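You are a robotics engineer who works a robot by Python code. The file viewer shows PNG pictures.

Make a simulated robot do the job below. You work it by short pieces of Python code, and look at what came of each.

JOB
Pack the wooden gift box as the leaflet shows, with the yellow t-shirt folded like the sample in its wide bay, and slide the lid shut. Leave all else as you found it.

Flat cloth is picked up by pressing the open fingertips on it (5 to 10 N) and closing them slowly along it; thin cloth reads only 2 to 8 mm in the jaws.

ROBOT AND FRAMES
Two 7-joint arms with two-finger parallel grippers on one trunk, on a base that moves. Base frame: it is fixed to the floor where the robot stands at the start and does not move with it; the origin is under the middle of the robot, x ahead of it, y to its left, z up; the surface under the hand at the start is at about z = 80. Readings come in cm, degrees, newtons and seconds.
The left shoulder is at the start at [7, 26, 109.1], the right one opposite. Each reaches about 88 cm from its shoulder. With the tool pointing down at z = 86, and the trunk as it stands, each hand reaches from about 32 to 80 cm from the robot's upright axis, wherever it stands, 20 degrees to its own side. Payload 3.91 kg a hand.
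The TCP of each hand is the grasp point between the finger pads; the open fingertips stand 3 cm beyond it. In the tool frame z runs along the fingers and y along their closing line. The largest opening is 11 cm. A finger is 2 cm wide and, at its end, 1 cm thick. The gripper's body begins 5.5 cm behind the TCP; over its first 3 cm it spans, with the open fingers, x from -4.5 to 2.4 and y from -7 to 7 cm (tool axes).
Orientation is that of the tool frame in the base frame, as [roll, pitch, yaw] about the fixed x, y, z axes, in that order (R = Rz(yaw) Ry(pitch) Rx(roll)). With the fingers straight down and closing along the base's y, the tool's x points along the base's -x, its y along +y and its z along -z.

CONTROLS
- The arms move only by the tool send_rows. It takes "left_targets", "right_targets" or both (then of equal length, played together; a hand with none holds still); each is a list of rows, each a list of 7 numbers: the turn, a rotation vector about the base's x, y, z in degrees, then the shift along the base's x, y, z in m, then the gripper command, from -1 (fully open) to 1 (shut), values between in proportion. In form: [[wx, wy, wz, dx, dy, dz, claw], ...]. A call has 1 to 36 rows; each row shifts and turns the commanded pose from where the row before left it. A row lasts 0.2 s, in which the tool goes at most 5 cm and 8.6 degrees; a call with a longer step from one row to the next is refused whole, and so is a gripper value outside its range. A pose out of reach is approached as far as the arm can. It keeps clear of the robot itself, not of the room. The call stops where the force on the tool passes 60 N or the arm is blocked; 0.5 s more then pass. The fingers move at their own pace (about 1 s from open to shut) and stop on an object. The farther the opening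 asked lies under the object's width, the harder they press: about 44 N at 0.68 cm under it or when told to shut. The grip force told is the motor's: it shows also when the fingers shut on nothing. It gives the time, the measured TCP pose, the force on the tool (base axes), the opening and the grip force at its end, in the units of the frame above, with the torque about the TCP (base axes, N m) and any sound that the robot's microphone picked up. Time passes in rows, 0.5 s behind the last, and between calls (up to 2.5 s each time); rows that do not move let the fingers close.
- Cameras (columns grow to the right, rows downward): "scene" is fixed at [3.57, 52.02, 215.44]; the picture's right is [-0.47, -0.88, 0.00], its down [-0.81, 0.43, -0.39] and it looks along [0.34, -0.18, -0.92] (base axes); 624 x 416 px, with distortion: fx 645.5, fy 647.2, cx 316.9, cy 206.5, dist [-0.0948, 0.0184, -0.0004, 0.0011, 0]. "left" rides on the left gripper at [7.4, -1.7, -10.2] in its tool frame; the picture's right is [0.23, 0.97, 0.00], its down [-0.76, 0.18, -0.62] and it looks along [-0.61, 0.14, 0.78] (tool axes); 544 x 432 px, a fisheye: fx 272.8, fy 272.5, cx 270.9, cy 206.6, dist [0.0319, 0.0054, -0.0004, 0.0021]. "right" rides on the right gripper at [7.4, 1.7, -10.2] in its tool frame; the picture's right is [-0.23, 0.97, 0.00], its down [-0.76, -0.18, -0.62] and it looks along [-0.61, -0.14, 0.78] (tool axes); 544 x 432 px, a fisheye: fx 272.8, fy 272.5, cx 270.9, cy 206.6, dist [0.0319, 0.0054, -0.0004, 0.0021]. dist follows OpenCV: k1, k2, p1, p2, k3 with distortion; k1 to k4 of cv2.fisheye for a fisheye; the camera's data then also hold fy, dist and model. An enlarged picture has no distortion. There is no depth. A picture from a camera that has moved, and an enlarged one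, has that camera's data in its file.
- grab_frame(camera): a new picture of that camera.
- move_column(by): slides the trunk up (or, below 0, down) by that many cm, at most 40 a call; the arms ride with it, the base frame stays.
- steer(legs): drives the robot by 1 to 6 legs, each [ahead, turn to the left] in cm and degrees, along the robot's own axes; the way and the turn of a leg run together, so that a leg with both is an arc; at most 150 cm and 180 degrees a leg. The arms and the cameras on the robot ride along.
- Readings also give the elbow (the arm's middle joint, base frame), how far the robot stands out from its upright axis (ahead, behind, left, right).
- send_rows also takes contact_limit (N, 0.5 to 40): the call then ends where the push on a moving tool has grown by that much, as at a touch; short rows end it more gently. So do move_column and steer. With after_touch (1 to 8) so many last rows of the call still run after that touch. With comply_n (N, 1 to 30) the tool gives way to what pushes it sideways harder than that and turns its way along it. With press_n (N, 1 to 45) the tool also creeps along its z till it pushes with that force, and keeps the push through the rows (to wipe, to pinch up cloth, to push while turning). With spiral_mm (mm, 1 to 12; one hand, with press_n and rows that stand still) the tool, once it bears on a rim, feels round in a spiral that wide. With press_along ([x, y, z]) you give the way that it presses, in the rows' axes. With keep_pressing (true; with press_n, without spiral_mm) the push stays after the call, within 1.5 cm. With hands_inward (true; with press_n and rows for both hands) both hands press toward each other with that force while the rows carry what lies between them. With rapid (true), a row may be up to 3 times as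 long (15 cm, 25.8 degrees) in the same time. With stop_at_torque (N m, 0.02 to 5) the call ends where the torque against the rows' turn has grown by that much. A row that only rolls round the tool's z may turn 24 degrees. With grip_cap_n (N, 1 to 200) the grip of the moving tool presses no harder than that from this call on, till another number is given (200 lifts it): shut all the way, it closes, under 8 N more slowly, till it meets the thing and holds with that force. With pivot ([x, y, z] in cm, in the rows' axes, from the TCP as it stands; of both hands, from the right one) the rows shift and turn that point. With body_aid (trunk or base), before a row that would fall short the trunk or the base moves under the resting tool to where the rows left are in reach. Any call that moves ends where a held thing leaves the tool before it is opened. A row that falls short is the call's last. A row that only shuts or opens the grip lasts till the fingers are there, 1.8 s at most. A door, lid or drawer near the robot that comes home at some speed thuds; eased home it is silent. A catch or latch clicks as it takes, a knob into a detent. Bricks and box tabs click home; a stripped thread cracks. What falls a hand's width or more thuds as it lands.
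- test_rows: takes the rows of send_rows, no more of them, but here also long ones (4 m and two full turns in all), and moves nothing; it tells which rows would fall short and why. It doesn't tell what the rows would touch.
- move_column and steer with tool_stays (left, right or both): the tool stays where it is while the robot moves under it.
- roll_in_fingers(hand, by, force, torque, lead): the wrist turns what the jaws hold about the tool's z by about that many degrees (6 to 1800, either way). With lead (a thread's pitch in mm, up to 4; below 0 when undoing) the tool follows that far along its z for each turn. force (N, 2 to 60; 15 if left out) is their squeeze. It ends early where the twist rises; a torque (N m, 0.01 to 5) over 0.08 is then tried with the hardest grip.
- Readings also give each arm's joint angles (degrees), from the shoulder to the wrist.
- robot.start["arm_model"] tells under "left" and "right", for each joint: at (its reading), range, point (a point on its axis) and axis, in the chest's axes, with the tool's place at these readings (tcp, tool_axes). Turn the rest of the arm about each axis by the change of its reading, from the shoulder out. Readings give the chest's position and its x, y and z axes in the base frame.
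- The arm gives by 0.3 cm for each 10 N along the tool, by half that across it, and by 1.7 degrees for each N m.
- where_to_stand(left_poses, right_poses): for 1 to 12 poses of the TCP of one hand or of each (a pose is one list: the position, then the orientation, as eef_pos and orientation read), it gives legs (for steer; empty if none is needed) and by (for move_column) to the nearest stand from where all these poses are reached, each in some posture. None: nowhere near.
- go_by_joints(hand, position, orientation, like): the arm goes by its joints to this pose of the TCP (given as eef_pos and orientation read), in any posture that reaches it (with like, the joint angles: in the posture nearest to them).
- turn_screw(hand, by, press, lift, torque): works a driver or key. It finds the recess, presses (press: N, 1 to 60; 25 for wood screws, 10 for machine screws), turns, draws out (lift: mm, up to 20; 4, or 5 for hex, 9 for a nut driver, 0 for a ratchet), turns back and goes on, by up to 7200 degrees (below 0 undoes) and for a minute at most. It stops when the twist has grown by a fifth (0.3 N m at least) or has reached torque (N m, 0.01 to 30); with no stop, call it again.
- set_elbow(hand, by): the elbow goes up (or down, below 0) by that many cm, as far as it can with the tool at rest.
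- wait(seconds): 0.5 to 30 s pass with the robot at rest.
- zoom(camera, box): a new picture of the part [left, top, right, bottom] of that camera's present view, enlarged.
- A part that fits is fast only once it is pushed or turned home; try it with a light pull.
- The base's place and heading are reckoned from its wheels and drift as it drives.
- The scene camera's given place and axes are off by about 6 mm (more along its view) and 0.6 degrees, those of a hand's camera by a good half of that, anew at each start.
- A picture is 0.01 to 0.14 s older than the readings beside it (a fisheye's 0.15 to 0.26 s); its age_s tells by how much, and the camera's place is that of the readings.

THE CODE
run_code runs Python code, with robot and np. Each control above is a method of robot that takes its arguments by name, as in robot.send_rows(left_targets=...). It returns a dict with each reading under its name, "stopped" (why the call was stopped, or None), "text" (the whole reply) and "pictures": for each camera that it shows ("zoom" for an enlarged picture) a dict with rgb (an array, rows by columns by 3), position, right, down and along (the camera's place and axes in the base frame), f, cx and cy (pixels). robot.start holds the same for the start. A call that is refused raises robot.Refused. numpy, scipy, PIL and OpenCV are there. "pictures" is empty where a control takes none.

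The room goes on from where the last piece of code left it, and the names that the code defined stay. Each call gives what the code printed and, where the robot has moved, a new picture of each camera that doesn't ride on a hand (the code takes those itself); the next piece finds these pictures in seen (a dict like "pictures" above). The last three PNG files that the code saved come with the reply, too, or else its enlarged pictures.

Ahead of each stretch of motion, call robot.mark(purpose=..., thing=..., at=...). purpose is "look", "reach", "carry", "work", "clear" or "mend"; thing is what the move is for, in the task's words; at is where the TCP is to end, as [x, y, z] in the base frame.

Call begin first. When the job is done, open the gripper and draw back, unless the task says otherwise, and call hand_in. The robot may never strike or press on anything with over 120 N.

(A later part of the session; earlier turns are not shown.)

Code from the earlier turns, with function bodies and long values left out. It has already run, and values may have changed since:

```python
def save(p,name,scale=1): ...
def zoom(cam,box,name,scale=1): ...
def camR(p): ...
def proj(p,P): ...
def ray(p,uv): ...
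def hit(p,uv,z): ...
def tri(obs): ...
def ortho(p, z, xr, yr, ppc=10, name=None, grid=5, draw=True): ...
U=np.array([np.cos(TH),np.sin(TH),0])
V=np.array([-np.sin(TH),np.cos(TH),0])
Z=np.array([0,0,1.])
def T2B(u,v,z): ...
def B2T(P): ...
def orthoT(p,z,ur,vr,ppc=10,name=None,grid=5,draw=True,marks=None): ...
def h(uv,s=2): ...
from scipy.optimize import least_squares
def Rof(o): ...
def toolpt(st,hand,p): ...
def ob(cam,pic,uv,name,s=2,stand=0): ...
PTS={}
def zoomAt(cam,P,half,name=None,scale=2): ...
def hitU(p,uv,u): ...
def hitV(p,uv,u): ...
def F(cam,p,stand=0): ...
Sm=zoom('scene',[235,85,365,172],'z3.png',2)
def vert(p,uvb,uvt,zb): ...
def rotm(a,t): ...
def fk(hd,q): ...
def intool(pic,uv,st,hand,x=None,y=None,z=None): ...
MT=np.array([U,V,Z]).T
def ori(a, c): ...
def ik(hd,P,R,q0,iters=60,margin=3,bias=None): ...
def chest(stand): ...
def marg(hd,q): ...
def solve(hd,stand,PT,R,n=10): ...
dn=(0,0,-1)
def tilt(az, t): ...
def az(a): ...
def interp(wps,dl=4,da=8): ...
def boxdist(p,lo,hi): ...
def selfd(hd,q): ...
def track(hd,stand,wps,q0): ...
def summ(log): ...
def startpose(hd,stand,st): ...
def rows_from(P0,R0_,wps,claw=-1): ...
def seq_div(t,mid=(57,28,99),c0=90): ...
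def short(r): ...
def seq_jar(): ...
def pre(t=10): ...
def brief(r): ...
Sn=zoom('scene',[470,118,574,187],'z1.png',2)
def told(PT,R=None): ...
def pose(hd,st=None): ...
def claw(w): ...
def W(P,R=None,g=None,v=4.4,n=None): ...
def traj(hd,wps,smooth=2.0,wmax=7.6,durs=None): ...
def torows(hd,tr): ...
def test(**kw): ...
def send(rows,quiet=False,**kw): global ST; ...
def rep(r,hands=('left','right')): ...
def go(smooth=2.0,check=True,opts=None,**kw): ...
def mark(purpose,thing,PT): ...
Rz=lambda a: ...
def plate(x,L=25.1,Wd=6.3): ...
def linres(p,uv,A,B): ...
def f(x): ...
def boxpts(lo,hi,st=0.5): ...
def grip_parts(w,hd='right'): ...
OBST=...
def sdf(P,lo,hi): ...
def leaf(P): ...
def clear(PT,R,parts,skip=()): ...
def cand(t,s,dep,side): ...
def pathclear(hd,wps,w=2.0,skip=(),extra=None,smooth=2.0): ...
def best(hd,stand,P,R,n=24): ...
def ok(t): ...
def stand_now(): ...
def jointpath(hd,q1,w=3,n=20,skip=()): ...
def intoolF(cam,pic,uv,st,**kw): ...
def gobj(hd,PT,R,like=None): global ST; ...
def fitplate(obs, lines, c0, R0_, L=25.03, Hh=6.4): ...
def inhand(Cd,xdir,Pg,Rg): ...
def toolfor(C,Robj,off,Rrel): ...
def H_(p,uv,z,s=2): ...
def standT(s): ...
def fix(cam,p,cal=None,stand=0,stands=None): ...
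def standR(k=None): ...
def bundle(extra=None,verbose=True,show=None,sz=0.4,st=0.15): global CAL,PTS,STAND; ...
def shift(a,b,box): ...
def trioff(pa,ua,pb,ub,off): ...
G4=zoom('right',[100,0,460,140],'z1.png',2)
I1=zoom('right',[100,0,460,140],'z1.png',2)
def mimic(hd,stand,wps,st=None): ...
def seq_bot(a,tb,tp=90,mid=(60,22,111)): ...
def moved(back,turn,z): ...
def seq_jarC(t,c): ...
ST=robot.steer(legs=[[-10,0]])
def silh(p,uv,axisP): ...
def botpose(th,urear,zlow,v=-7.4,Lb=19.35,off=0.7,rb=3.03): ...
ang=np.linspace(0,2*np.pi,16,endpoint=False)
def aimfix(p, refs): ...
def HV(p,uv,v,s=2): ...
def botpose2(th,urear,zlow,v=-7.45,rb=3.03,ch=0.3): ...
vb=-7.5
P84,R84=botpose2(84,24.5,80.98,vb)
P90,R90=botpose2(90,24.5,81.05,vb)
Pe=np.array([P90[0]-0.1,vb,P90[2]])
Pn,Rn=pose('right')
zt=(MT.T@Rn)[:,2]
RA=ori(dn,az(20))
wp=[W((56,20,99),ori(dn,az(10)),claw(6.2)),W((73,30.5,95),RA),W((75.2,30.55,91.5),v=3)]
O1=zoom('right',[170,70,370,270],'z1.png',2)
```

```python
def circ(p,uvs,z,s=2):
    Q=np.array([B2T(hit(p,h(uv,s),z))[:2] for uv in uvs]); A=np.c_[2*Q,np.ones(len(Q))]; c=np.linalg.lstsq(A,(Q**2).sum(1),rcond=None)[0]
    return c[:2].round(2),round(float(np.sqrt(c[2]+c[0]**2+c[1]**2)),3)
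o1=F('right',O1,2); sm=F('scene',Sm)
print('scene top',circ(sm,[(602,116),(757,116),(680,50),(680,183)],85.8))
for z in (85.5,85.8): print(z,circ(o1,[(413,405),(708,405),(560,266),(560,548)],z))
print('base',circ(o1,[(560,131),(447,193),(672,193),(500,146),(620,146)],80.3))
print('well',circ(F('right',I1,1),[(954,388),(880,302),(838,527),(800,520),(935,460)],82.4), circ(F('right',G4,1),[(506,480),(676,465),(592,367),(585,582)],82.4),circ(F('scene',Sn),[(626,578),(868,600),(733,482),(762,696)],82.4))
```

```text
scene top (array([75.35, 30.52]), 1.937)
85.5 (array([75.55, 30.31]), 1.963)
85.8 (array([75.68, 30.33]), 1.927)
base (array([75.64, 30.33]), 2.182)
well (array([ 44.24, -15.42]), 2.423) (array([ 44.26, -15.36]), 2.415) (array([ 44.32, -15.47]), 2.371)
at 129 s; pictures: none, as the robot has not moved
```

```python
OBST.pop('jarA')
r=go(right=[W((75.62,30.34,88.5),RA,v=2.5),W((75.62,30.34,85.3),RA,v=2)],smooth=1.5)
r=send({'right':[[0,0,0,0,0,0,1.0]]})
O3=zoom('right',[170,70,370,270],'z1.png',1.5); stO3=ST
Pg,Rg=pose('right'); Rw_=ori(dn,az(-90))
jar_in={'jar':np.array([(2.2*np.cos(a_),2.2*np.sin(a_),z) for z in (-0.4,2,5.2) for a_ in ang])}
wp=[W(Pg+(-1,1,8),v=3),W((60,28,98),ori(dn,az(0))),W((50,10,98),ori(dn,az(-45))),W((44.3,-15.45,97),Rw_),W((44.3,-15.45,92),v=2.5)]
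pc=pathclear('right',wp,4.4,extra=jar_in,skip=('table',)); print(pc)
mark('carry','honey jar',(44.3,-15.45,86.3))
if 3.9<r['right_width']<4.6 and pc[1][0][0][0]>1.2:
    r=go(right=wp)
    O4=zoom('right',[130,0,410,280],'z2.png',2); O5=zoom('scene',[490,130,594,199],'z3.png',1.5)
```

```text
stopped: None | t 130.3 chest z 135.07
right T [75.56 30.46 85.32] z [-0.002  0.005 -1.   ] x [0.941 0.339 0.   ] F [-0.1 -0.2  0.1] M [ 0.03 -0.02  0.01] w 6.16 g 0.0 
   q [70.8, 21.2, -112.0, 26.2, -59.8, 16.6, -82.4] el [ 52.  30. 122.]
   right joints allow a turn about the tool's z of : [260.0, -120.0]
stopped: None | t 131.3 chest z 135.07
right T [75.58 30.4  85.3 ] z [-0.001  0.003 -1.   ] x [0.938 0.346 0.   ] F [-0.5 -0.2  0.7] M [ 0.02 -0.07  0.  ] w 4.18 g 43.3 
   q [70.7, 21.0, -112.4, 26.0, -59.6, 17.0, -82.8] el [ 52.  30. 122.]
   left_mean force : [0.24, -0.26, -0.19]
   right_mean force : [-0.44, -0.27, 0.35]
   right joints allow a turn about the tool's z of : [260.0, -120.0]
(23, [((1.53, 'body', 'leaflet'), 1), ((1.6, 'jar', 'rightw'), 22), ((1.6, 'jar', 'rightw'), 23)])
stopped: None | t 136.4 chest z 135.14
right T [ 44.26 -15.52  91.93] z [-0.005 -0.004 -1.   ] x [ 0.001 -1.     0.004] F [-0.3 -0.2 -1.1] M [ 0.02 -0.05  0.01] w 4.18 g 43.7 
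   q [68.2, 92.3, -115.7, 70.5, -44.7, 15.0, -1.4] el [ 27.  -5. 133.]
   right joints allow a turn about the tool's z of : [170.0, -170.0]
at 136 s; pictures: scene, z1.png, z2.png, z3.png
```

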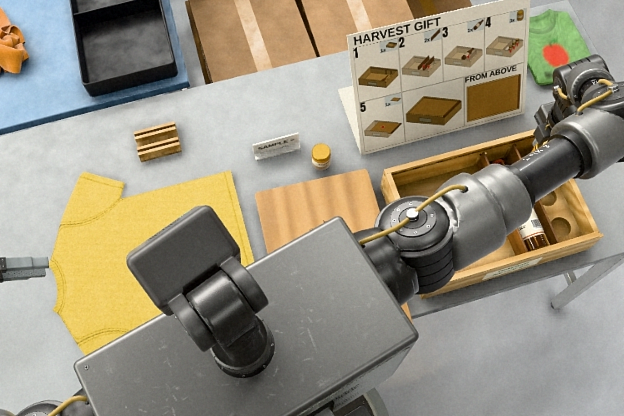

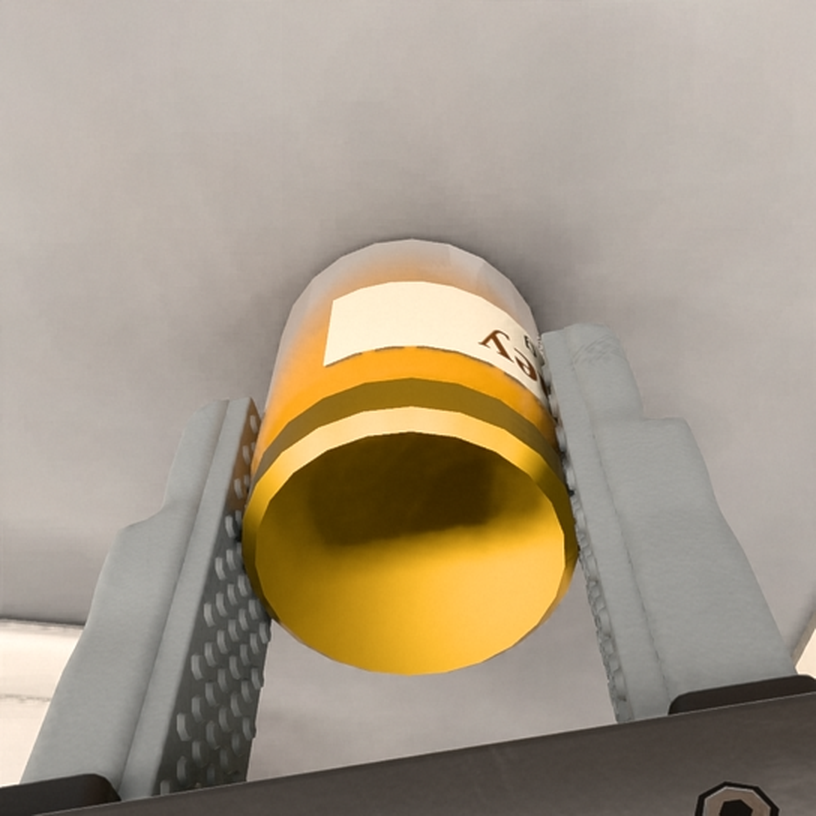

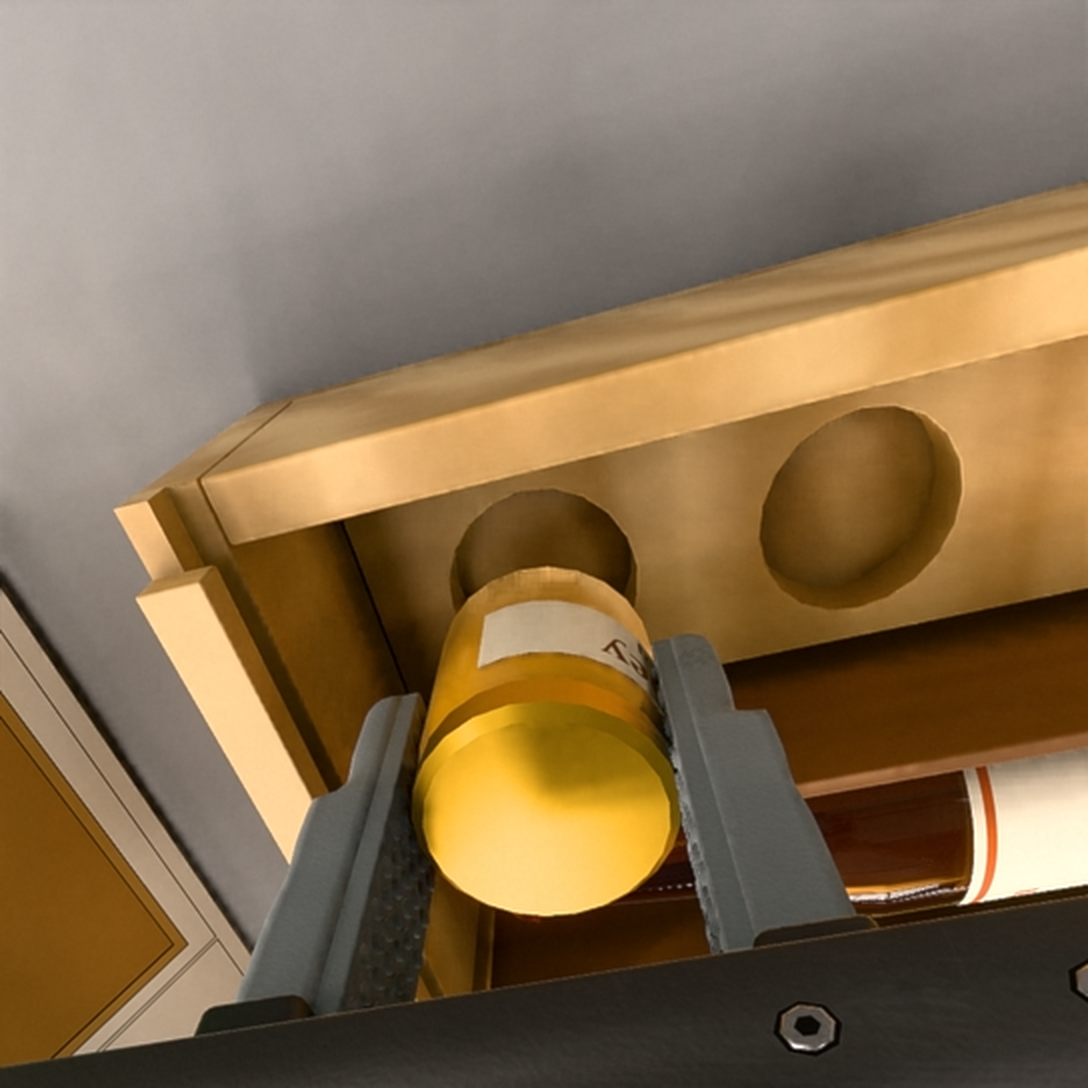

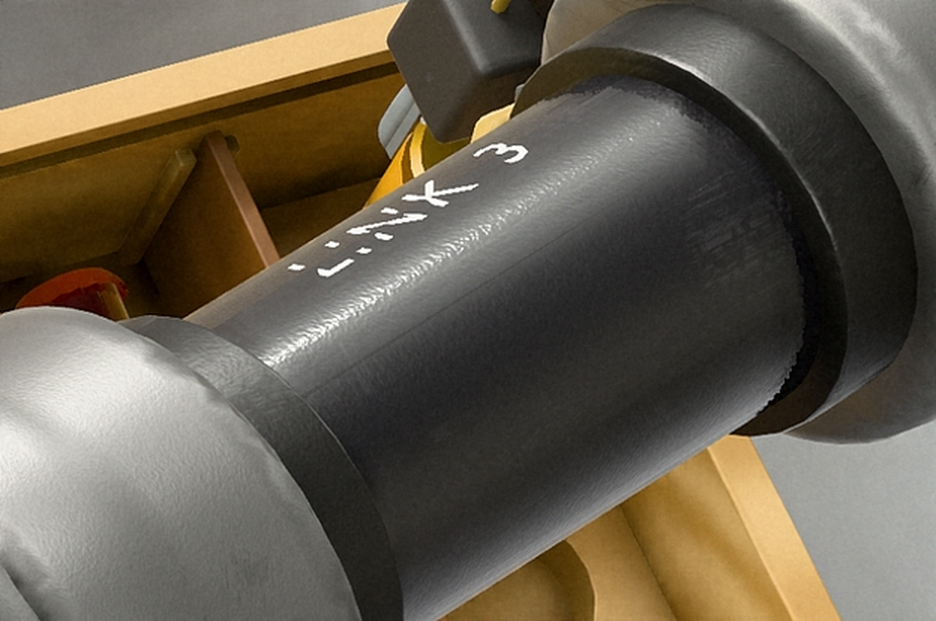

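```python
o4=F('right',O4,2); Pn,Rn=pose('right'); print(Pn.round(2))
for z in (82.2,82.5): print(z,'w3',circ(o4,[(450,577),(471,522),(541,489),(603,509),(637,565)],z),'w2',circ(o4,[(760,527),(791,446),(888,405),(963,477),(925,565),(843,608)],z))
zb=Pn[2]-5.1
print('jar foot',circ(o4,[(548,566),(466,603),(500,578),(600,580),(628,603)],zb),'top',circ(o4,[(424,815),(671,815),(547,722),(547,915)],Pn[2]+0.42))
print('FRi',H_(o4,(214,566),89.47),PTS['bFRi']@MT)
```

```text
[ 44.26 -15.52  91.93]
82.2 w3 (array([ 44.43, -15.21]), 2.46) w2 (array([ 36.43, -15.28]), 2.439)
82.5 w3 (array([ 44.4 , -15.32]), 2.423) w2 (array([ 36.52, -15.39]), 2.402)
jar foot (array([ 44.36, -15.26]), 2.182) top (array([ 44.39, -15.23]), 1.967)
FRi [ 48.96 -19.58  89.47] [ 49.1359024  -19.30124332  89.47492796]
at 136 s; pictures: none, as the robot has not moved
```

```python
P1=Pn+(0.02,-0.03,-1)
r=go(right=[W(P1,Rn,v=0.5),W(P1+(0,0,-5.3),v=0.5)],smooth=1,opts=dict(contact_limit=4))
O4=zoom('right',[130,0,410,280],'z2.png',1.2)
```

```text
stopped: stopped in row 14 (right hand): the force on the tool changed by as much as was asked; the commanded pose now lies on the row's line, as far along as the tool got | t 139.8 chest z 135.13
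right T [ 44.28 -15.56  86.26] z [-0.005 -0.002 -1.   ] x [ 0.001 -1.     0.002] F [-0.4 -0.4 -1.2] M [ 0.04 -0.06  0.  ] w 4.18 g 44.3 
   q [58.0, 84.6, -121.3, 64.2, -28.9, 20.0, 6.7] el [ 30.  -3. 130.]
   right joints allow a turn about the tool's z of : [170.0, -180.0]
   stopped in row 14 (right hand) : the force on the tool changed by as much as was asked; the commanded pose now lies on the row's line, as far along as the tool got
at 140 s; pictures: scene, z2.png
```

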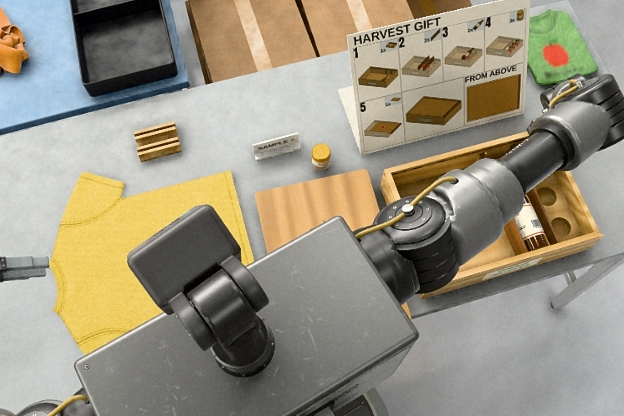

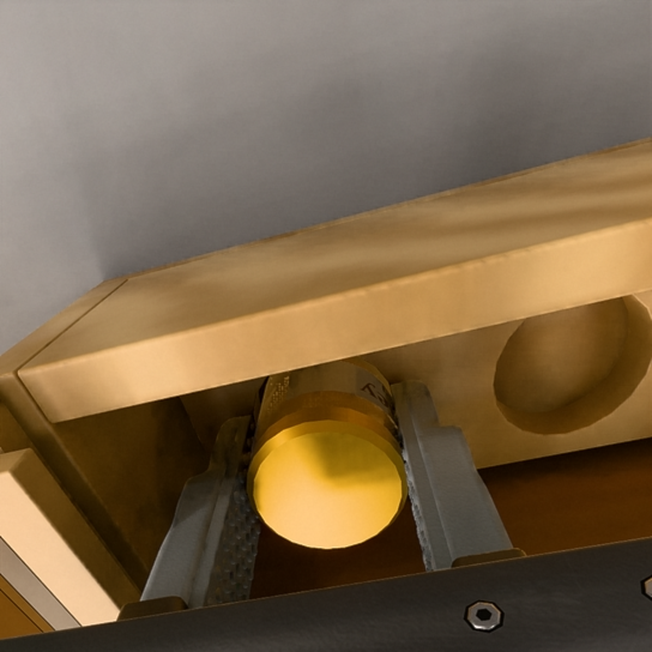

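```python
def safego(hd,wp,w,minc=0.5,extra=None,skip=(),**kw):
    pc=pathclear(hd,wp,w,extra=extra,skip=skip,smooth=kw.get('smooth',2.0))
    if pc[1][0][0][0]<minc: print('NOT SENT, clearance',pc); return None
    return go(**{hd:wp},**kw)
Pn,Rn=pose('right'); Pw3=Pn.copy()
mark('clear','honey jar',Pn+(0,0,9))
r=go(right=[W(Pn,Rn,claw(5.3),n=2.5),W(Pn+(0,0,8.5),v=3.5)],smooth=1.2)
RB=ori(dn,az(0)); mark('reach','honey jar',(60.6,31.0,85.3))
OBST['jarB']=((58.3,28.8,80),(62.9,33.3,85.7))
r=safego('right',[W((50,8,98),ori(dn,az(-45)),claw(6.2)),W((59.5,30,95),RB),W((60.6,31.0,91.5),v=3)],6.2,1.5)
O1=zoom('right',[170,70,370,270],'z1.png',2)
```

```text
stopped: None | t 141.7 chest z 135.14
right T [ 44.33 -15.51  94.78] z [-0.005 -0.004 -1.   ] x [ 0.001 -1.     0.004] F [-0.4 -0.2  0.3] M [ 0.02 -0.06 -0.01] w 5.31 g 0.0 
   q [68.5, 95.3, -108.5, 72.7, -52.0, 12.8, -4.3] el [ 25.  -5. 134.]
   right joints allow a turn about the tool's z of : [180.0, -170.0]
stopped: None | t 145.4 chest z 135.14
right T [60.53 31.02 91.5 ] z [-0.006 -0.    -1.   ] x [ 1.    -0.005 -0.006] F [-0.1 -0.2  0.1] M [ 0.04 -0.03  0.  ] w 6.3 g 0.1 
   q [74.1, 48.0, -100.7, 95.1, -68.3, -12.1, -29.7] el [ 49.  13. 127.]
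   right joints allow a turn about the tool's z of : [200.0, -150.0]
at 145 s; pictures: scene, z1.png
```

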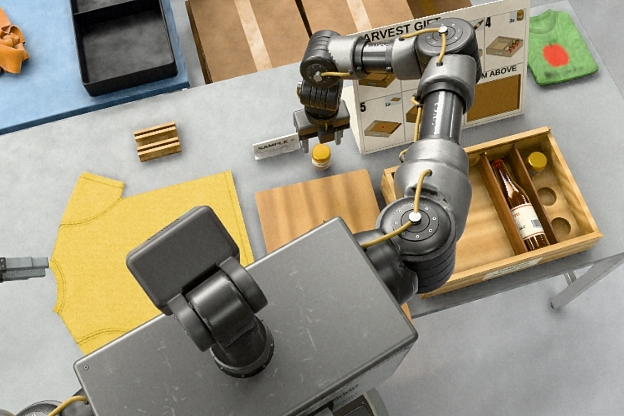

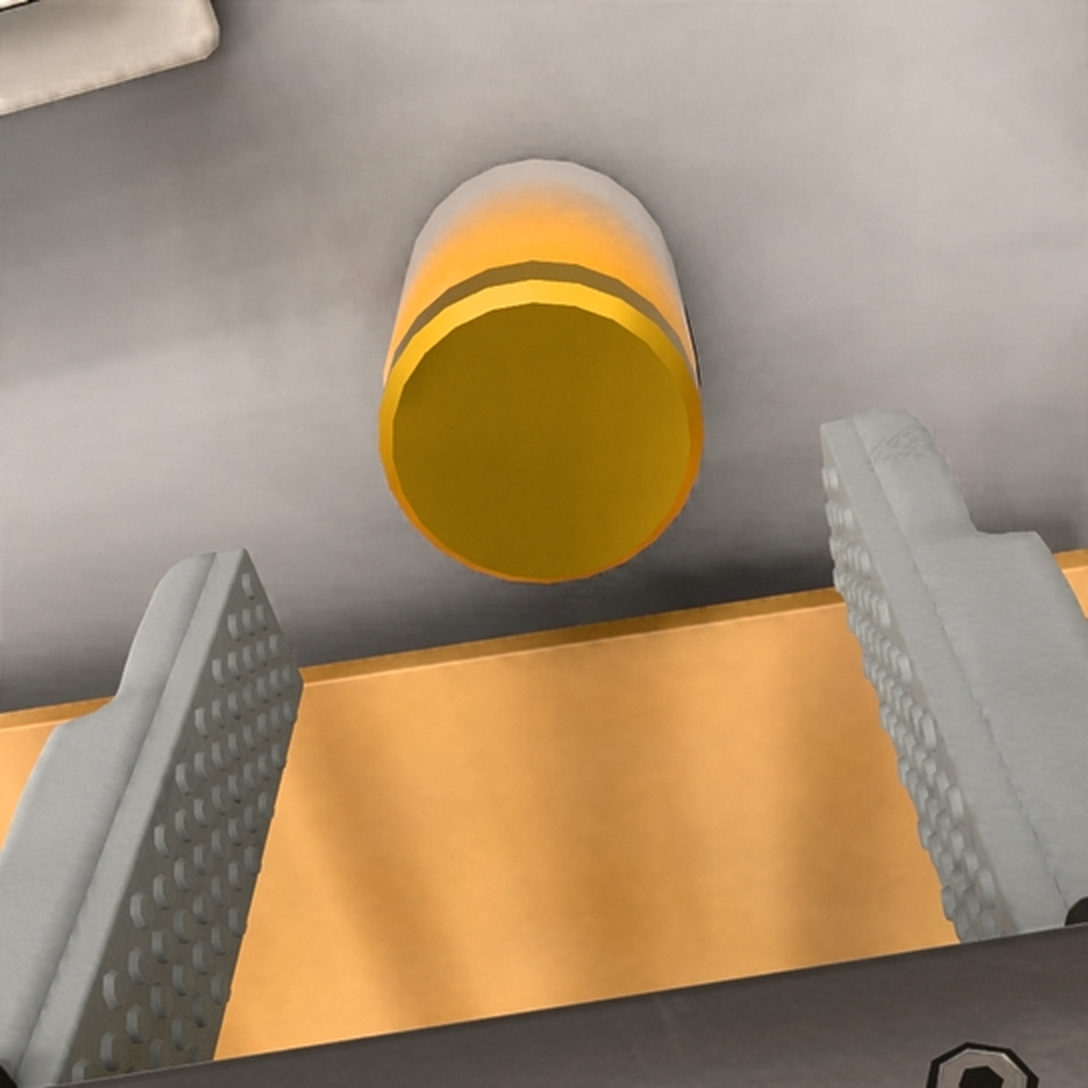

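```python
o1=F('right',O1,2); cB,rr=circ(o1,[(392,438),(690,430),(540,302),(545,579)],85.7); print(cB,rr)
OBST.pop('jarB'); OBST['jar3']=((42.1,-17.7,81),(46.6,-13.2,86.7))
r=go(right=[W((cB[0],cB[1],88.5),RB,v=2.5),W((cB[0],cB[1],85.3),RB,v=2)],smooth=1.5)
r=send({'right':[[0,0,0,0,0,0,1.0]]})
Pg,Rg=pose('right')
wp=[W(Pg+(-1,0,8),v=3),W((52,19,98),ori(dn,az(-25))),W((28.6,-15.5,97),Rw_),W((28.6,-15.5,92),v=2.5)]
mark('carry','honey jar',(28.6,-15.5,86.3))
if 3.9<r['right_width']<4.6:
    r=safego('right',wp,4.4,1.0,extra=jar_in,skip=('table',))
    O4=zoom('right',[130,0,410,280],'z2.png',2)
```

```text
[60.49 31.11] 1.978
stopped: None | t 146.9 chest z 135.14
right T [60.51 31.06 85.27] z [ 0.002  0.005 -1.   ] x [1.    0.002 0.002] F [-0.2 -0.1  0.2] M [ 0.04 -0.04  0.  ] w 6.3 g 0.0 
   q [67.3, 45.1, -102.0, 87.0, -60.4, -14.3, -36.0] el [ 49.  15. 123.]
   right joints allow a turn about the tool's z of : [220.0, -150.0]
stopped: None | t 148.1 chest z 135.14
right T [60.52 31.08 85.35] z [ 0.002  0.005 -1.   ] x [1.    0.002 0.002] F [-0.7 -0.1  0.5] M [ 0.01 -0.08  0.  ] w 4.29 g 43.9 
   q [67.4, 45.1, -101.9, 87.1, -60.5, -14.3, -36.0] el [ 49.  15. 124.]
   left_mean force : [0.09, -0.23, -0.16]
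   right_mean force : [-0.4, -0.03, 0.42]
   right joints allow a turn about the tool's z of : [220.0, -150.0]
stopped: None | t 152.5 chest z 135.15
right T [ 28.62 -15.52  91.99] z [-0.005 -0.004 -1.   ] x [ 0.001 -1.     0.004] F [-0.3 -0.1 -1.1] M [ 0.01 -0.06  0.01] w 4.29 g 43.6 
   q [77.8, 112.6, -129.0, 87.4, -40.0, 6.5, -9.6] el [ 14.  -6. 136.]
   right joints allow a turn about the tool's z of : [200.0, -180.0]
at 153 s; pictures: scene, z2.png
```

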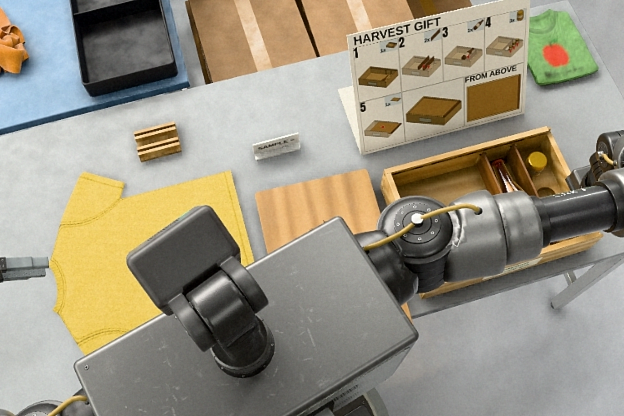

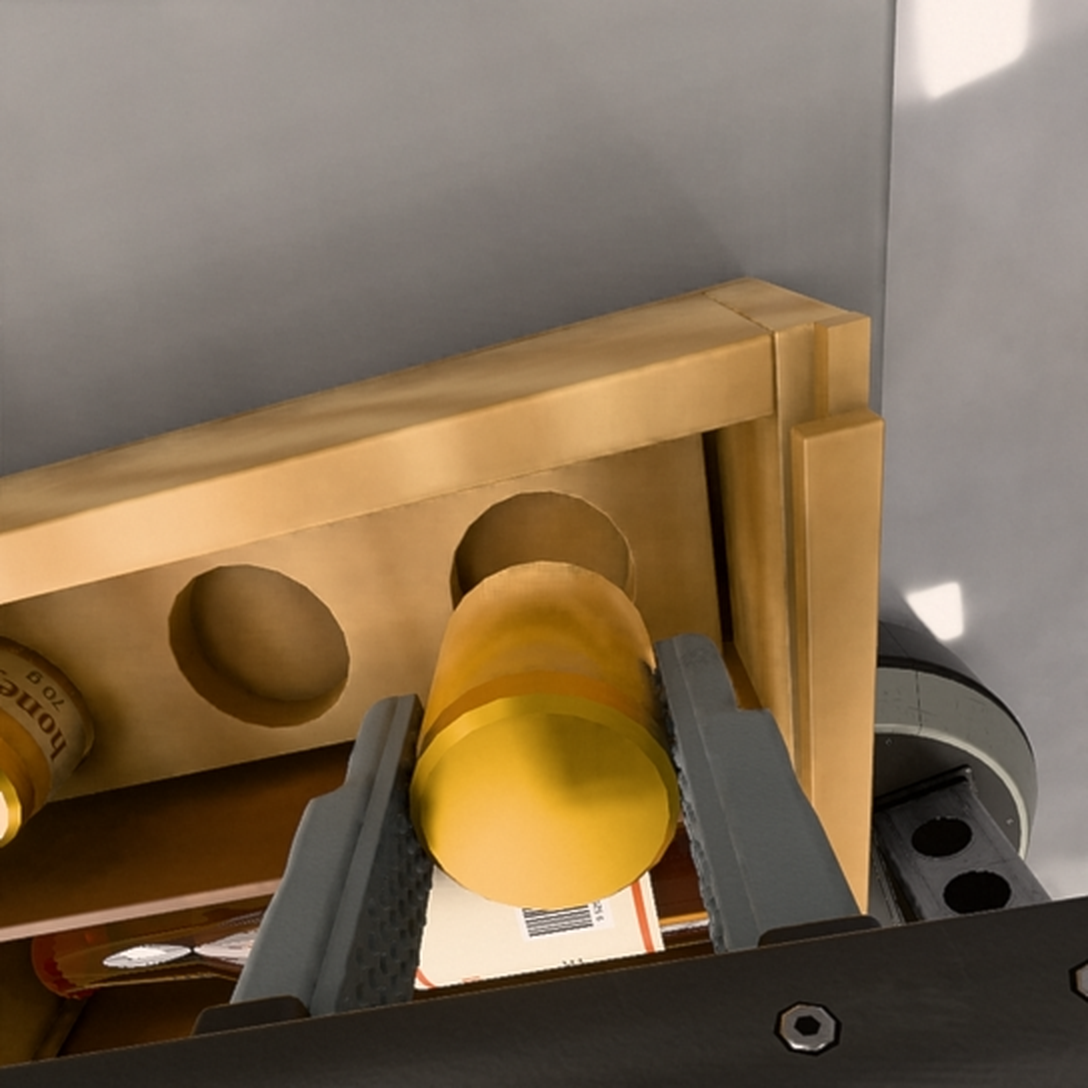

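```python
o4=F('right',O4,2); Pn,Rn=pose('right'); O4B=O4
cw,rw=circ(o4,[(449,582),(469,524),(541,491),(600,511),(635,567)],82.55); print('w1',cw,rw,'w2',circ(o4,[(169,628),(190,580),(240,565),(325,605),(350,670),(280,727)],82.55))
cj,rj=circ(o4,[(546,561),(464,600),(498,574),(598,575),(627,600)],Pn[2]-5.1); print('jar',cj,rj)
dxy=cw-cj; print(dxy)
if np.linalg.norm(dxy)<0.4:
    P1=Pn+(dxy[0]*0.8,dxy[1]*0.8,-1)
    r=go(right=[W(P1,Rn,v=0.5),W(P1+(0,0,-5.3),v=0.5)],smooth=1,opts=dict(contact_limit=4))
```

```text
w1 [ 28.82 -15.29] 2.413 w2 (array([ 36.67, -15.33]), 2.383)
jar [ 28.72 -15.4 ] 2.134
[0.1  0.11]
stopped: stopped in row 12 (right hand): the force on the tool changed by as much as was asked; the commanded pose now lies on the row's line, as far along as the tool got | t 155.4 chest z 135.34
right T [ 28.66 -15.58  87.47] z [-0.003 -0.004 -1.   ] x [ 0.001 -1.     0.004] F [-0.5 -0.2 -1.1] M [ 0.03 -0.07  0.  ] w 4.29 g 44.2 
   q [85.1, 106.5, -146.4, 82.0, -29.3, 8.2, -6.1] el [ 17.  -6. 134.]
   right joints allow a turn about the tool's z of : [210.0, -180.0]
   stopped in row 12 (right hand) : the force on the tool changed by as much as was asked; the commanded pose now lies on the row's line, as far along as the tool got
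at 155 s; pictures: scene
```

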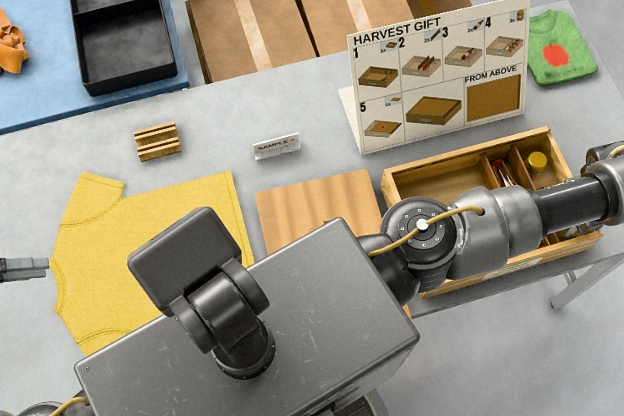

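```python
dv=lambda v:[float(a) for a in (v[0]*U+v[1]*V+v[2]*Z)/100]
rows=[[0,0,0]+dv((0.015,0.05,0))+[1.0]]*4+[[0,0,0,0,0,0,1.0]]*2
r=send({'right':rows},press_n=3,press_along=[0,0,-1])
if r['right_wrist_force'][2]<0:
    Pn,Rn=pose('right'); r=go(right=[W(Pn+(0,0,-(Pn[2]-85.9)),Rn,v=0.4)],smooth=1,opts=dict(contact_limit=4))
```

```text
stopped: None | t 157.1 chest z 135.33
right T [ 28.82 -15.26  86.98] z [-0.005 -0.007 -1.   ] x [ 0.001 -1.     0.007] F [-0.8 -2.4 -0.9] M [-0.05 -0.11  0.01] w 4.29 g 44.0 
   q [83.0, 104.8, -147.9, 82.5, -25.8, 8.2, -3.8] el [ 18.  -6. 134.]
   left_mean force : [0.27, -0.24, -0.2]
   right_mean force : [-0.97, -1.44, -0.86]
   right joints allow a turn about the tool's z of : [170.0, -180.0]
stopped: stopped in row 4 (right hand): the force on the tool changed by as much as was asked; the commanded pose now lies on the row's line, as far along as the tool got | t 158.4 chest z 135.33
right T [ 28.77 -15.27  86.31] z [-0.005 -0.004 -1.   ] x [ 0.001 -1.     0.004] F [-0.5 -0.6 -1.8] M [-0.04 -0.09  0.  ] w 4.29 g 44.4 
   q [68.8, 98.8, -146.3, 82.1, -13.1, 10.7, 4.3] el [ 22.  -6. 134.]
   right joints allow a turn about the tool's z of : [160.0, -180.0]
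   stopped in row 4 (right hand) : the force on the tool changed by as much as was asked; the commanded pose now lies on the row's line, as far along as the tool got
at 158 s; pictures: scene
```

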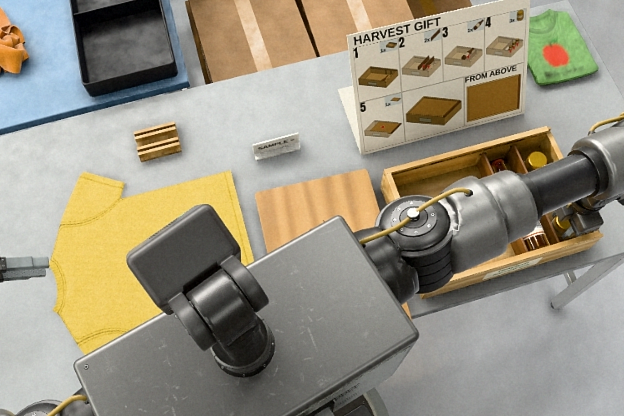

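```python
Pn,Rn=pose('right'); OBST['jar1']=((26.4,-17.7,81),(31,-13.2,86.7))
mark('clear','honey jar',Pn+(0,0,9))
r=go(right=[W(Pn+(0,-0.1,0),Rn,claw(5.3),n=2.5),W(Pn+(0,-0.1,9),v=3.5)],smooth=1.2)
s=stand_now()
for t in (15,20,25):
  RC=ori(tilt(-90,t),az(-90)); zc=(MT.T@RC)[:,2]; PC=np.array((31.5,-41.5,85.0))
  print(t,clear(np.array((36.5,-15.4,86.0)),RC,grip_parts(5.3))[:2])
  for z in (127,123,119):
    print('  ',z,short(mimic('right',s[:3]+(z,),[(np.array((30,-28,96)),RC),(PC-6*zc,RC),(PC,RC),(PC+(0,1,10),RC),((36.5,-15.4,96),RC),((36.5,-15.4,86),RC)])))
```

```text
stopped: None | t 160.3 chest z 135.32
right T [ 28.74 -15.32  95.33] z [-0.005 -0.006 -1.   ] x [ 0.002 -1.     0.006] F [-0.7 -0.1  0.1] M [ 0.02 -0.11  0.01] w 5.28 g 0.0 
   q [52.2, 111.4, -115.1, 92.6, -29.0, 10.5, -1.7] el [ 17.  -6. 141.]
   right joints allow a turn about the tool's z of : [190.0, -180.0]
15 [(1.45, 'fing', 'jar1'), (1.55, 'fing', 'jar3')]
   127 right hand would fall short: row 3, 4 (row 3: the arm is stretched; short by 6.1 cm and 0.0 degrees; another posture of the arm reaches the last pose;
   123 right hand would fall short: row 3, 4, 5, 6 (row 3: the arm is stretched; short by 4.1 cm and 0.0 degrees; another posture of the arm reaches the last
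   119 right hand would fall short: row 3, 4 (row 3: joint 3 at its end (1 is at the shoulder); short by 3.8 cm and 0.0 degrees; another posture of the arm r
20 [(1.45, 'fing', 'jar1'), (1.55, 'fing', 'jar3')]
   127 right hand would fall short: row 3, 4 (row 3: the arm is stretched; short by 3.1 cm and 0.0 degrees; another posture of the arm reaches the last pose;
   123 right hand would fall short: row 3 (row 3: the arm is stretched; short by 1.1 cm and 0.0 degrees; another posture of the arm reaches the last pose; wi
   119 right hand would fall short: row 4, 5, 6 (row 4: joint 1, 4 at its end (1 is at the shoulder); short by 1.3 cm and 0.0 degrees; another posture of the
25 [(1.45, 'fing', 'jar1'), (1.55, 'fing', 'jar3')]
   127 right hand would fall short: row 3 (row 3: the arm is stretched; short by 1.0 cm and 0.0 degrees; another posture of the arm reaches the last pose; wi
   123 every row is in reach
   119 every row is in reach
at 160 s; pictures: scene
```

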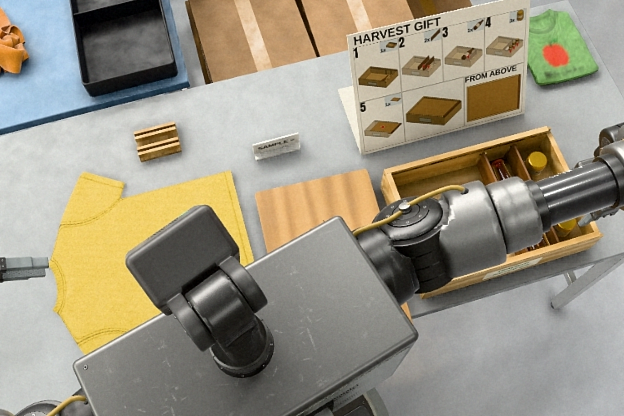

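```python
RC=ori(tilt(-90,28),az(-90)); zc=(MT.T@RC)[:,2]; PC=np.array((31.55,-41.5,84.9))
print(clear(np.array((36.6,-15.35,85.86)),RC,grip_parts(5.3))[:4])
mark('reach','honey jar',PC)
ST=robot.move_column(by=-13,tool_stays='right'); rep(ST)
r=safego('right',[W((30,-28,96),RC,claw(6.3)),W(PC-6.5*zc,RC,v=3)],6.3,1.0)
O1=zoom('right',[170,70,370,270],'z1.png',2)
```

```text
[(1.4, 'body', 'bottleL'), (1.45, 'fing', 'jar3'), (1.55, 'fing', 'jar1'), (1.7, 'fing', 'div1')]
stopped: None | t 163.0 chest z 122.44
left T [42.52 91.46 93.05] z [ 0.003 -0.864 -0.504] x [-1.    -0.004  0.001] F [ 0.3 -0.1 -0.3] M [0.02 0.02 0.01] w 2.9 g 0.1 
   q [65.3, 58.5, -78.2, 94.8, -58.1, 42.3, 116.5] el [ 16. 117. 114.]
right T [ 28.76 -15.31  95.38] z [-0.005 -0.004 -1.   ] x [ 0.001 -1.     0.004] F [-0.5 -0.2  0.2] M [ 0.02 -0.07  0.  ] w 5.28 g 0.0 
   q [43.8, 125.6, -92.0, 100.9, -44.9, 17.1, -3.7] el [ 12.  -3. 136.]
stopped: None | t 165.4 chest z 122.43
right T [ 31.56 -38.45  90.6 ] z [ 0.001 -0.464 -0.886] x [ 0.001 -0.886  0.464] F [-0.3 -0.2  0.2] M [ 0.02 -0.05  0.01] w 6.38 g 0.0 
   q [43.6, 102.5, -110.4, 53.4, -26.0, 14.7, -10.2] el [ 22.  -6. 126.]
   right joints allow a turn about the tool's z of : [320.0, -220.0]
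at 165 s; pictures: scene, z1.png
```

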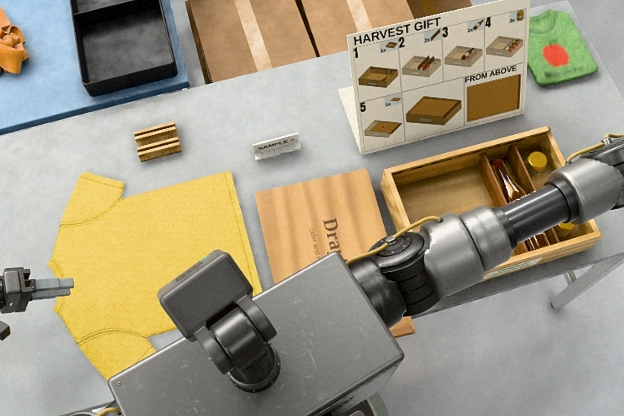

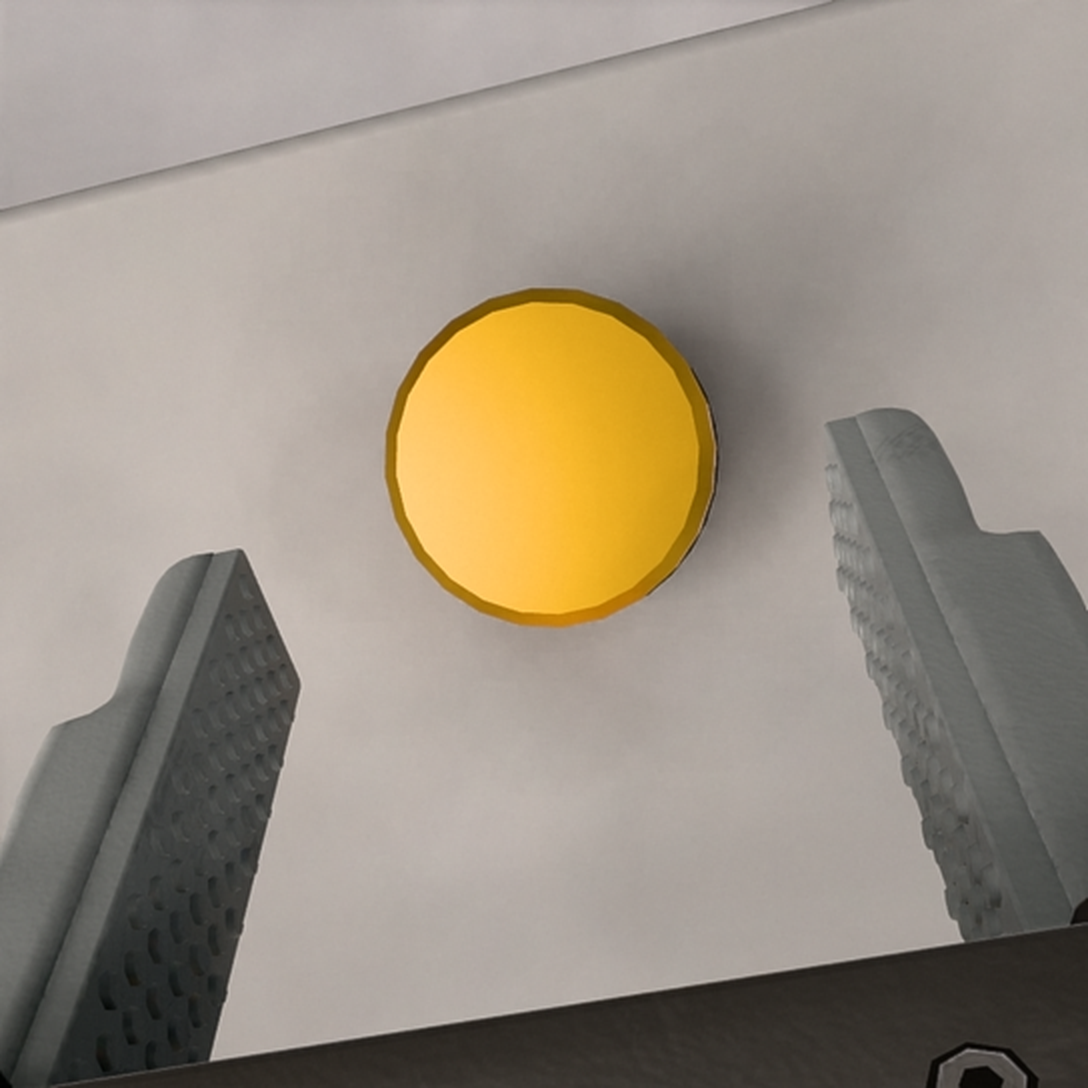

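```python
o1=F('right',O1,2); cC,rr=circ(o1,[(397,460),(698,455),(545,302),(548,614)],85.65); print(cC,rr)
PC=np.array((cC[0],cC[1]+0.1,84.9))
r=go(right=[W(PC,RC,v=2.2)],smooth=1.5)
r=send({'right':[[0,0,0,0,0,0,1.0]]})
Pg,Rg=pose('right'); jo=(MT.T@Rg).T@(np.array((cC[0],cC[1],80.15))-Pg)
jar_inC={'jar':np.array([(MT.T@Rg).T@(np.array((cC[0]+2.2*np.cos(a_),cC[1]+2.2*np.sin(a_),z))-Pg) for z in (80.15,83,85.6) for a_ in ang])}
mark('carry','honey jar',(36.55,-15.3,85.9))
if 3.9<r['right_width']<4.6:
    r=safego('right',[W(Pg+(0,2,9.5),v=3),W((36.55,-19.5,94.2),RC,v=3.5)],4.4,1.0,extra=jar_inC,skip=('table',))
    O4=zoom('right',[130,20,410,300],'z2.png',2); O5=zoom('scene',[500,130,620,230],'z3.png',1.5)
```

```text
[ 31.69 -40.91] 1.991
stopped: None | t 167.0 chest z 122.43
right T [ 31.71 -40.79  84.91] z [ 0.004 -0.473 -0.881] x [-0.003 -0.881  0.473] F [-0.4 -0.2  0.3] M [ 0.03 -0.06  0.01] w 6.38 g 0.0 
   q [35.5, 86.5, -145.3, 35.3, 10.7, 24.1, 29.1] el [ 27.  -5. 118.]
   right joints allow a turn about the tool's z of : [150.0, -200.0]
stopped: None | t 168.1 chest z 122.43
right T [ 31.68 -40.81  84.9 ] z [ 0.002 -0.473 -0.881] x [-0.003 -0.881  0.473] F [-0.4  0.1  0.5] M [ 0.02 -0.04  0.  ] w 4.29 g 44.1 
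   q [34.7, 86.3, -145.1, 34.9, 11.1, 24.2, 29.6] el [ 27.  -5. 118.]
   left_mean force : [0.08, -0.32, -0.24]
   right_mean force : [-0.45, 0.04, 0.32]
   right joints allow a turn about the tool's z of : [150.0, -200.0]
stopped: None | t 170.8 chest z 122.26
right T [ 36.6  -19.48  94.12] z [ 0.002 -0.473 -0.881] x [-0.003 -0.881  0.473] F [-0.1 -0.3 -1.1] M [ 0.06 -0.03  0.01] w 4.29 g 44.2 
   q [38.1, 115.8, -81.3, 103.8, -50.8, -17.0, 8.8] el [ 18.  -4. 133.]
   right joints allow a turn about the tool's z of : [170.0, -190.0]
at 171 s; pictures: scene, z2.png, z3.png
```

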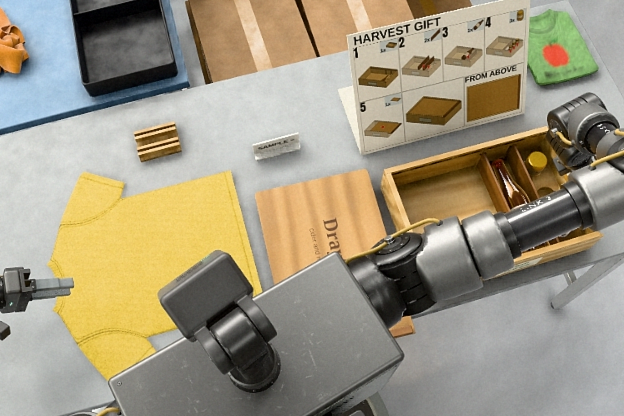

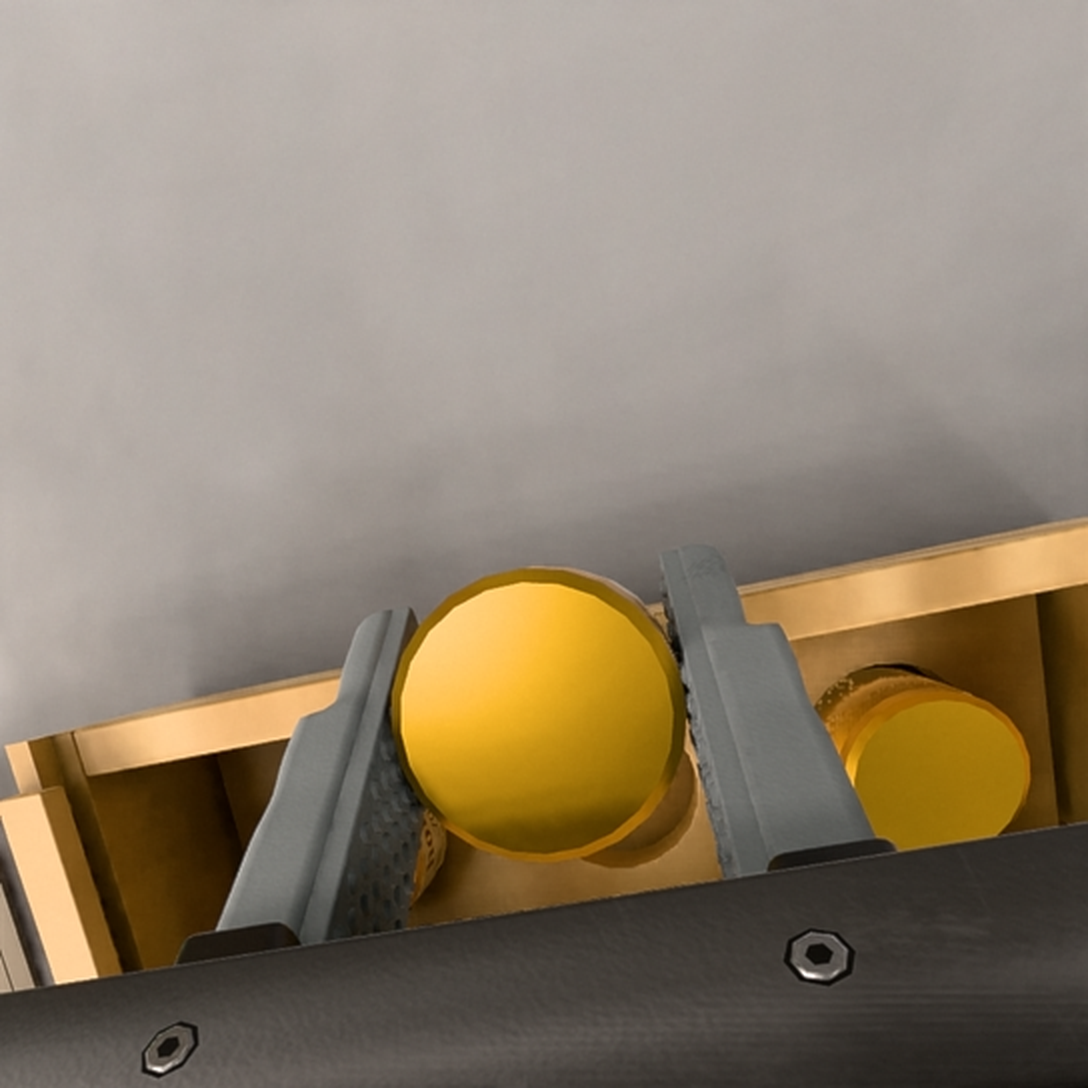

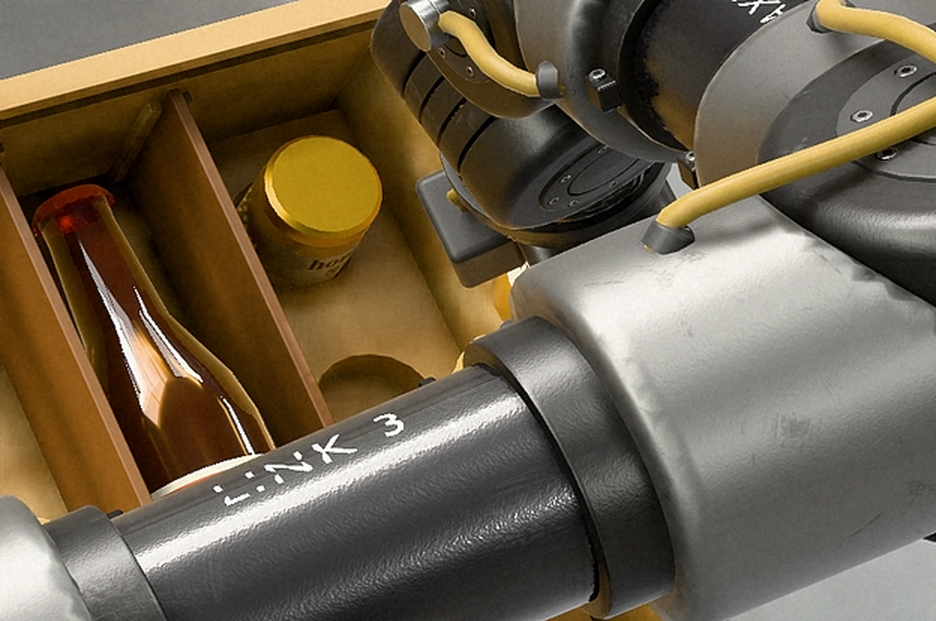

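```python
def circR(p,uvs,z,R,c0,s=2):
    Q=np.array([B2T(hit(p,h(uv,s),z))[:2] for uv in uvs]); sol=least_squares(lambda c:np.linalg.norm(Q-c,axis=1)-R,c0); return sol.x.round(2),sol.fun.round(2)
o4=F('right',O4,2); Pn,Rn=pose('right')
cw,res=circR(o4,[(698,785),(690,826),(664,855),(620,868),(583,860)],82.45,2.4,(36.5,-15.3)); print('w2',cw,res)
cj,rj=circ(o4,[(401,722),(674,705),(535,581),(540,852)],Pn[2]+0.75); print('jar top',cj,rj,'TCP',Pn.round(2))
print('jar1 top',circ(o4,[(854,785),(1024,770),(945,699),(880,722)],86.6),'right wall inner',H_(o4,(88,775),87.8),H_(o4,(1036,592),87.8))
```

```text
w2 [ 36.66 -15.24] [ 0.   -0.    0.   -0.01  0.01]
jar top [ 36.75 -19.56] 2.019 TCP [ 36.6  -19.48  94.12]
jar1 top (array([ 28.77, -15.25]), 1.948) right wall inner [ 49.35 -19.36  87.8 ] [ 26.68 -19.33  87.8 ]
at 171 s; pictures: none, as the robot has not moved
```

```python
P1=Pn+(-0.04,4.33,0)
r=go(right=[W(P1,Rn,v=2),W(P1+(0,0,-5.5),v=1.8)],smooth=1.2)
Pn,Rn=pose('right')
r=go(right=[W(Pn+(0,0,-3.2),Rn,v=0.4)],smooth=1,opts=dict(contact_limit=4))
```

```text
stopped: None | t 172.7 chest z 122.26
right T [ 36.46 -15.19  88.67] z [ 0.002 -0.473 -0.881] x [-0.003 -0.881  0.473] F [-0.3 -0.3 -1.2] M [ 0.04 -0.04  0.  ] w 4.29 g 44.2 
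   q [36.1, 109.9, -85.4, 109.0, -48.0, -25.5, 16.7] el [ 21.  -5. 130.]
   right joints allow a turn about the tool's z of : [160.0, -190.0]
stopped: stopped in row 9 (right hand): the force on the tool changed by as much as was asked; the commanded pose now lies on the row's line, as far along as the tool got | t 175.3 chest z 122.25
right T [ 36.52 -15.19  85.72] z [ 0.002 -0.473 -0.881] x [-0.003 -0.881  0.473] F [-0.7 -0.1  0.3] M [ 0.03 -0.03  0.01] w 4.29 g 43.7 
   q [35.0, 106.3, -88.4, 106.2, -44.0, -26.8, 16.6] el [ 22.  -5. 129.]
   right joints allow a turn about the tool's z of : [160.0, -190.0]
   stopped in row 9 (right hand) : the force on the tool changed by as much as was asked; the commanded pose now lies on the row's line, as far along as the tool got
at 175 s; pictures: scene
```

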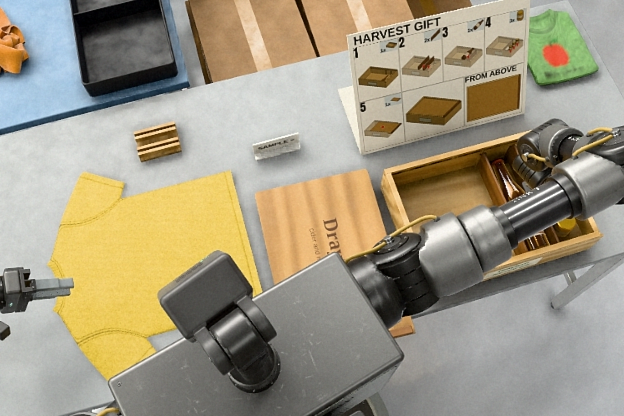

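```python
P,R=pose('right'); Rt=MT.T@R
print(P, Rt[:,2])
print(OBST)
```

```text
[ 36.52272035 -15.18888263  85.72425144] [ 0.00219374 -0.47290887 -0.88110861]
{'far': ((49.1, -20.4, 80), (50.35, 19.9, 89.55)), 'near': ((22.5, -20.4, 80), (23.75, 19.9, 89.55)), 'leftw': ((22.5, 18.7, 80), (50.3, 19.9, 89.55)), 'rightw': ((22.5, -20.45, 80), (50.3, -19.25, 87.75)), 'floor': ((22.5, -20.4, 80), (50.3, 19.9, 81)), 'lid': ((15.6, 22, 80), (56.5, 50.4, 82.75)), 'sign': ((64.9, 34.7, 80), (68.5, 45.8, 85.2)), 'table': ((19.3, -47, 76), (89.4, 123, 80.1)), 'rack': ((72.2, 62, 80), (80.8, 72.2, 83.9)), 'div1': ((23.9, -11.4, 81), (49.1, -10.95, 87.55)), 'div2': ((23.9, -3.87, 81), (49.1, -3.42, 87.55)), 'bottleL': ((24.4, -10.5, 81), (47.6, -4.3, 87.2)), 'jar3': ((42.1, -17.7, 81), (46.6, -13.2, 86.7)), 'jar1': ((26.4, -17.7, 81), (31, -13.2, 86.7))}
at 175 s; pictures: none, as the robot has not moved
```

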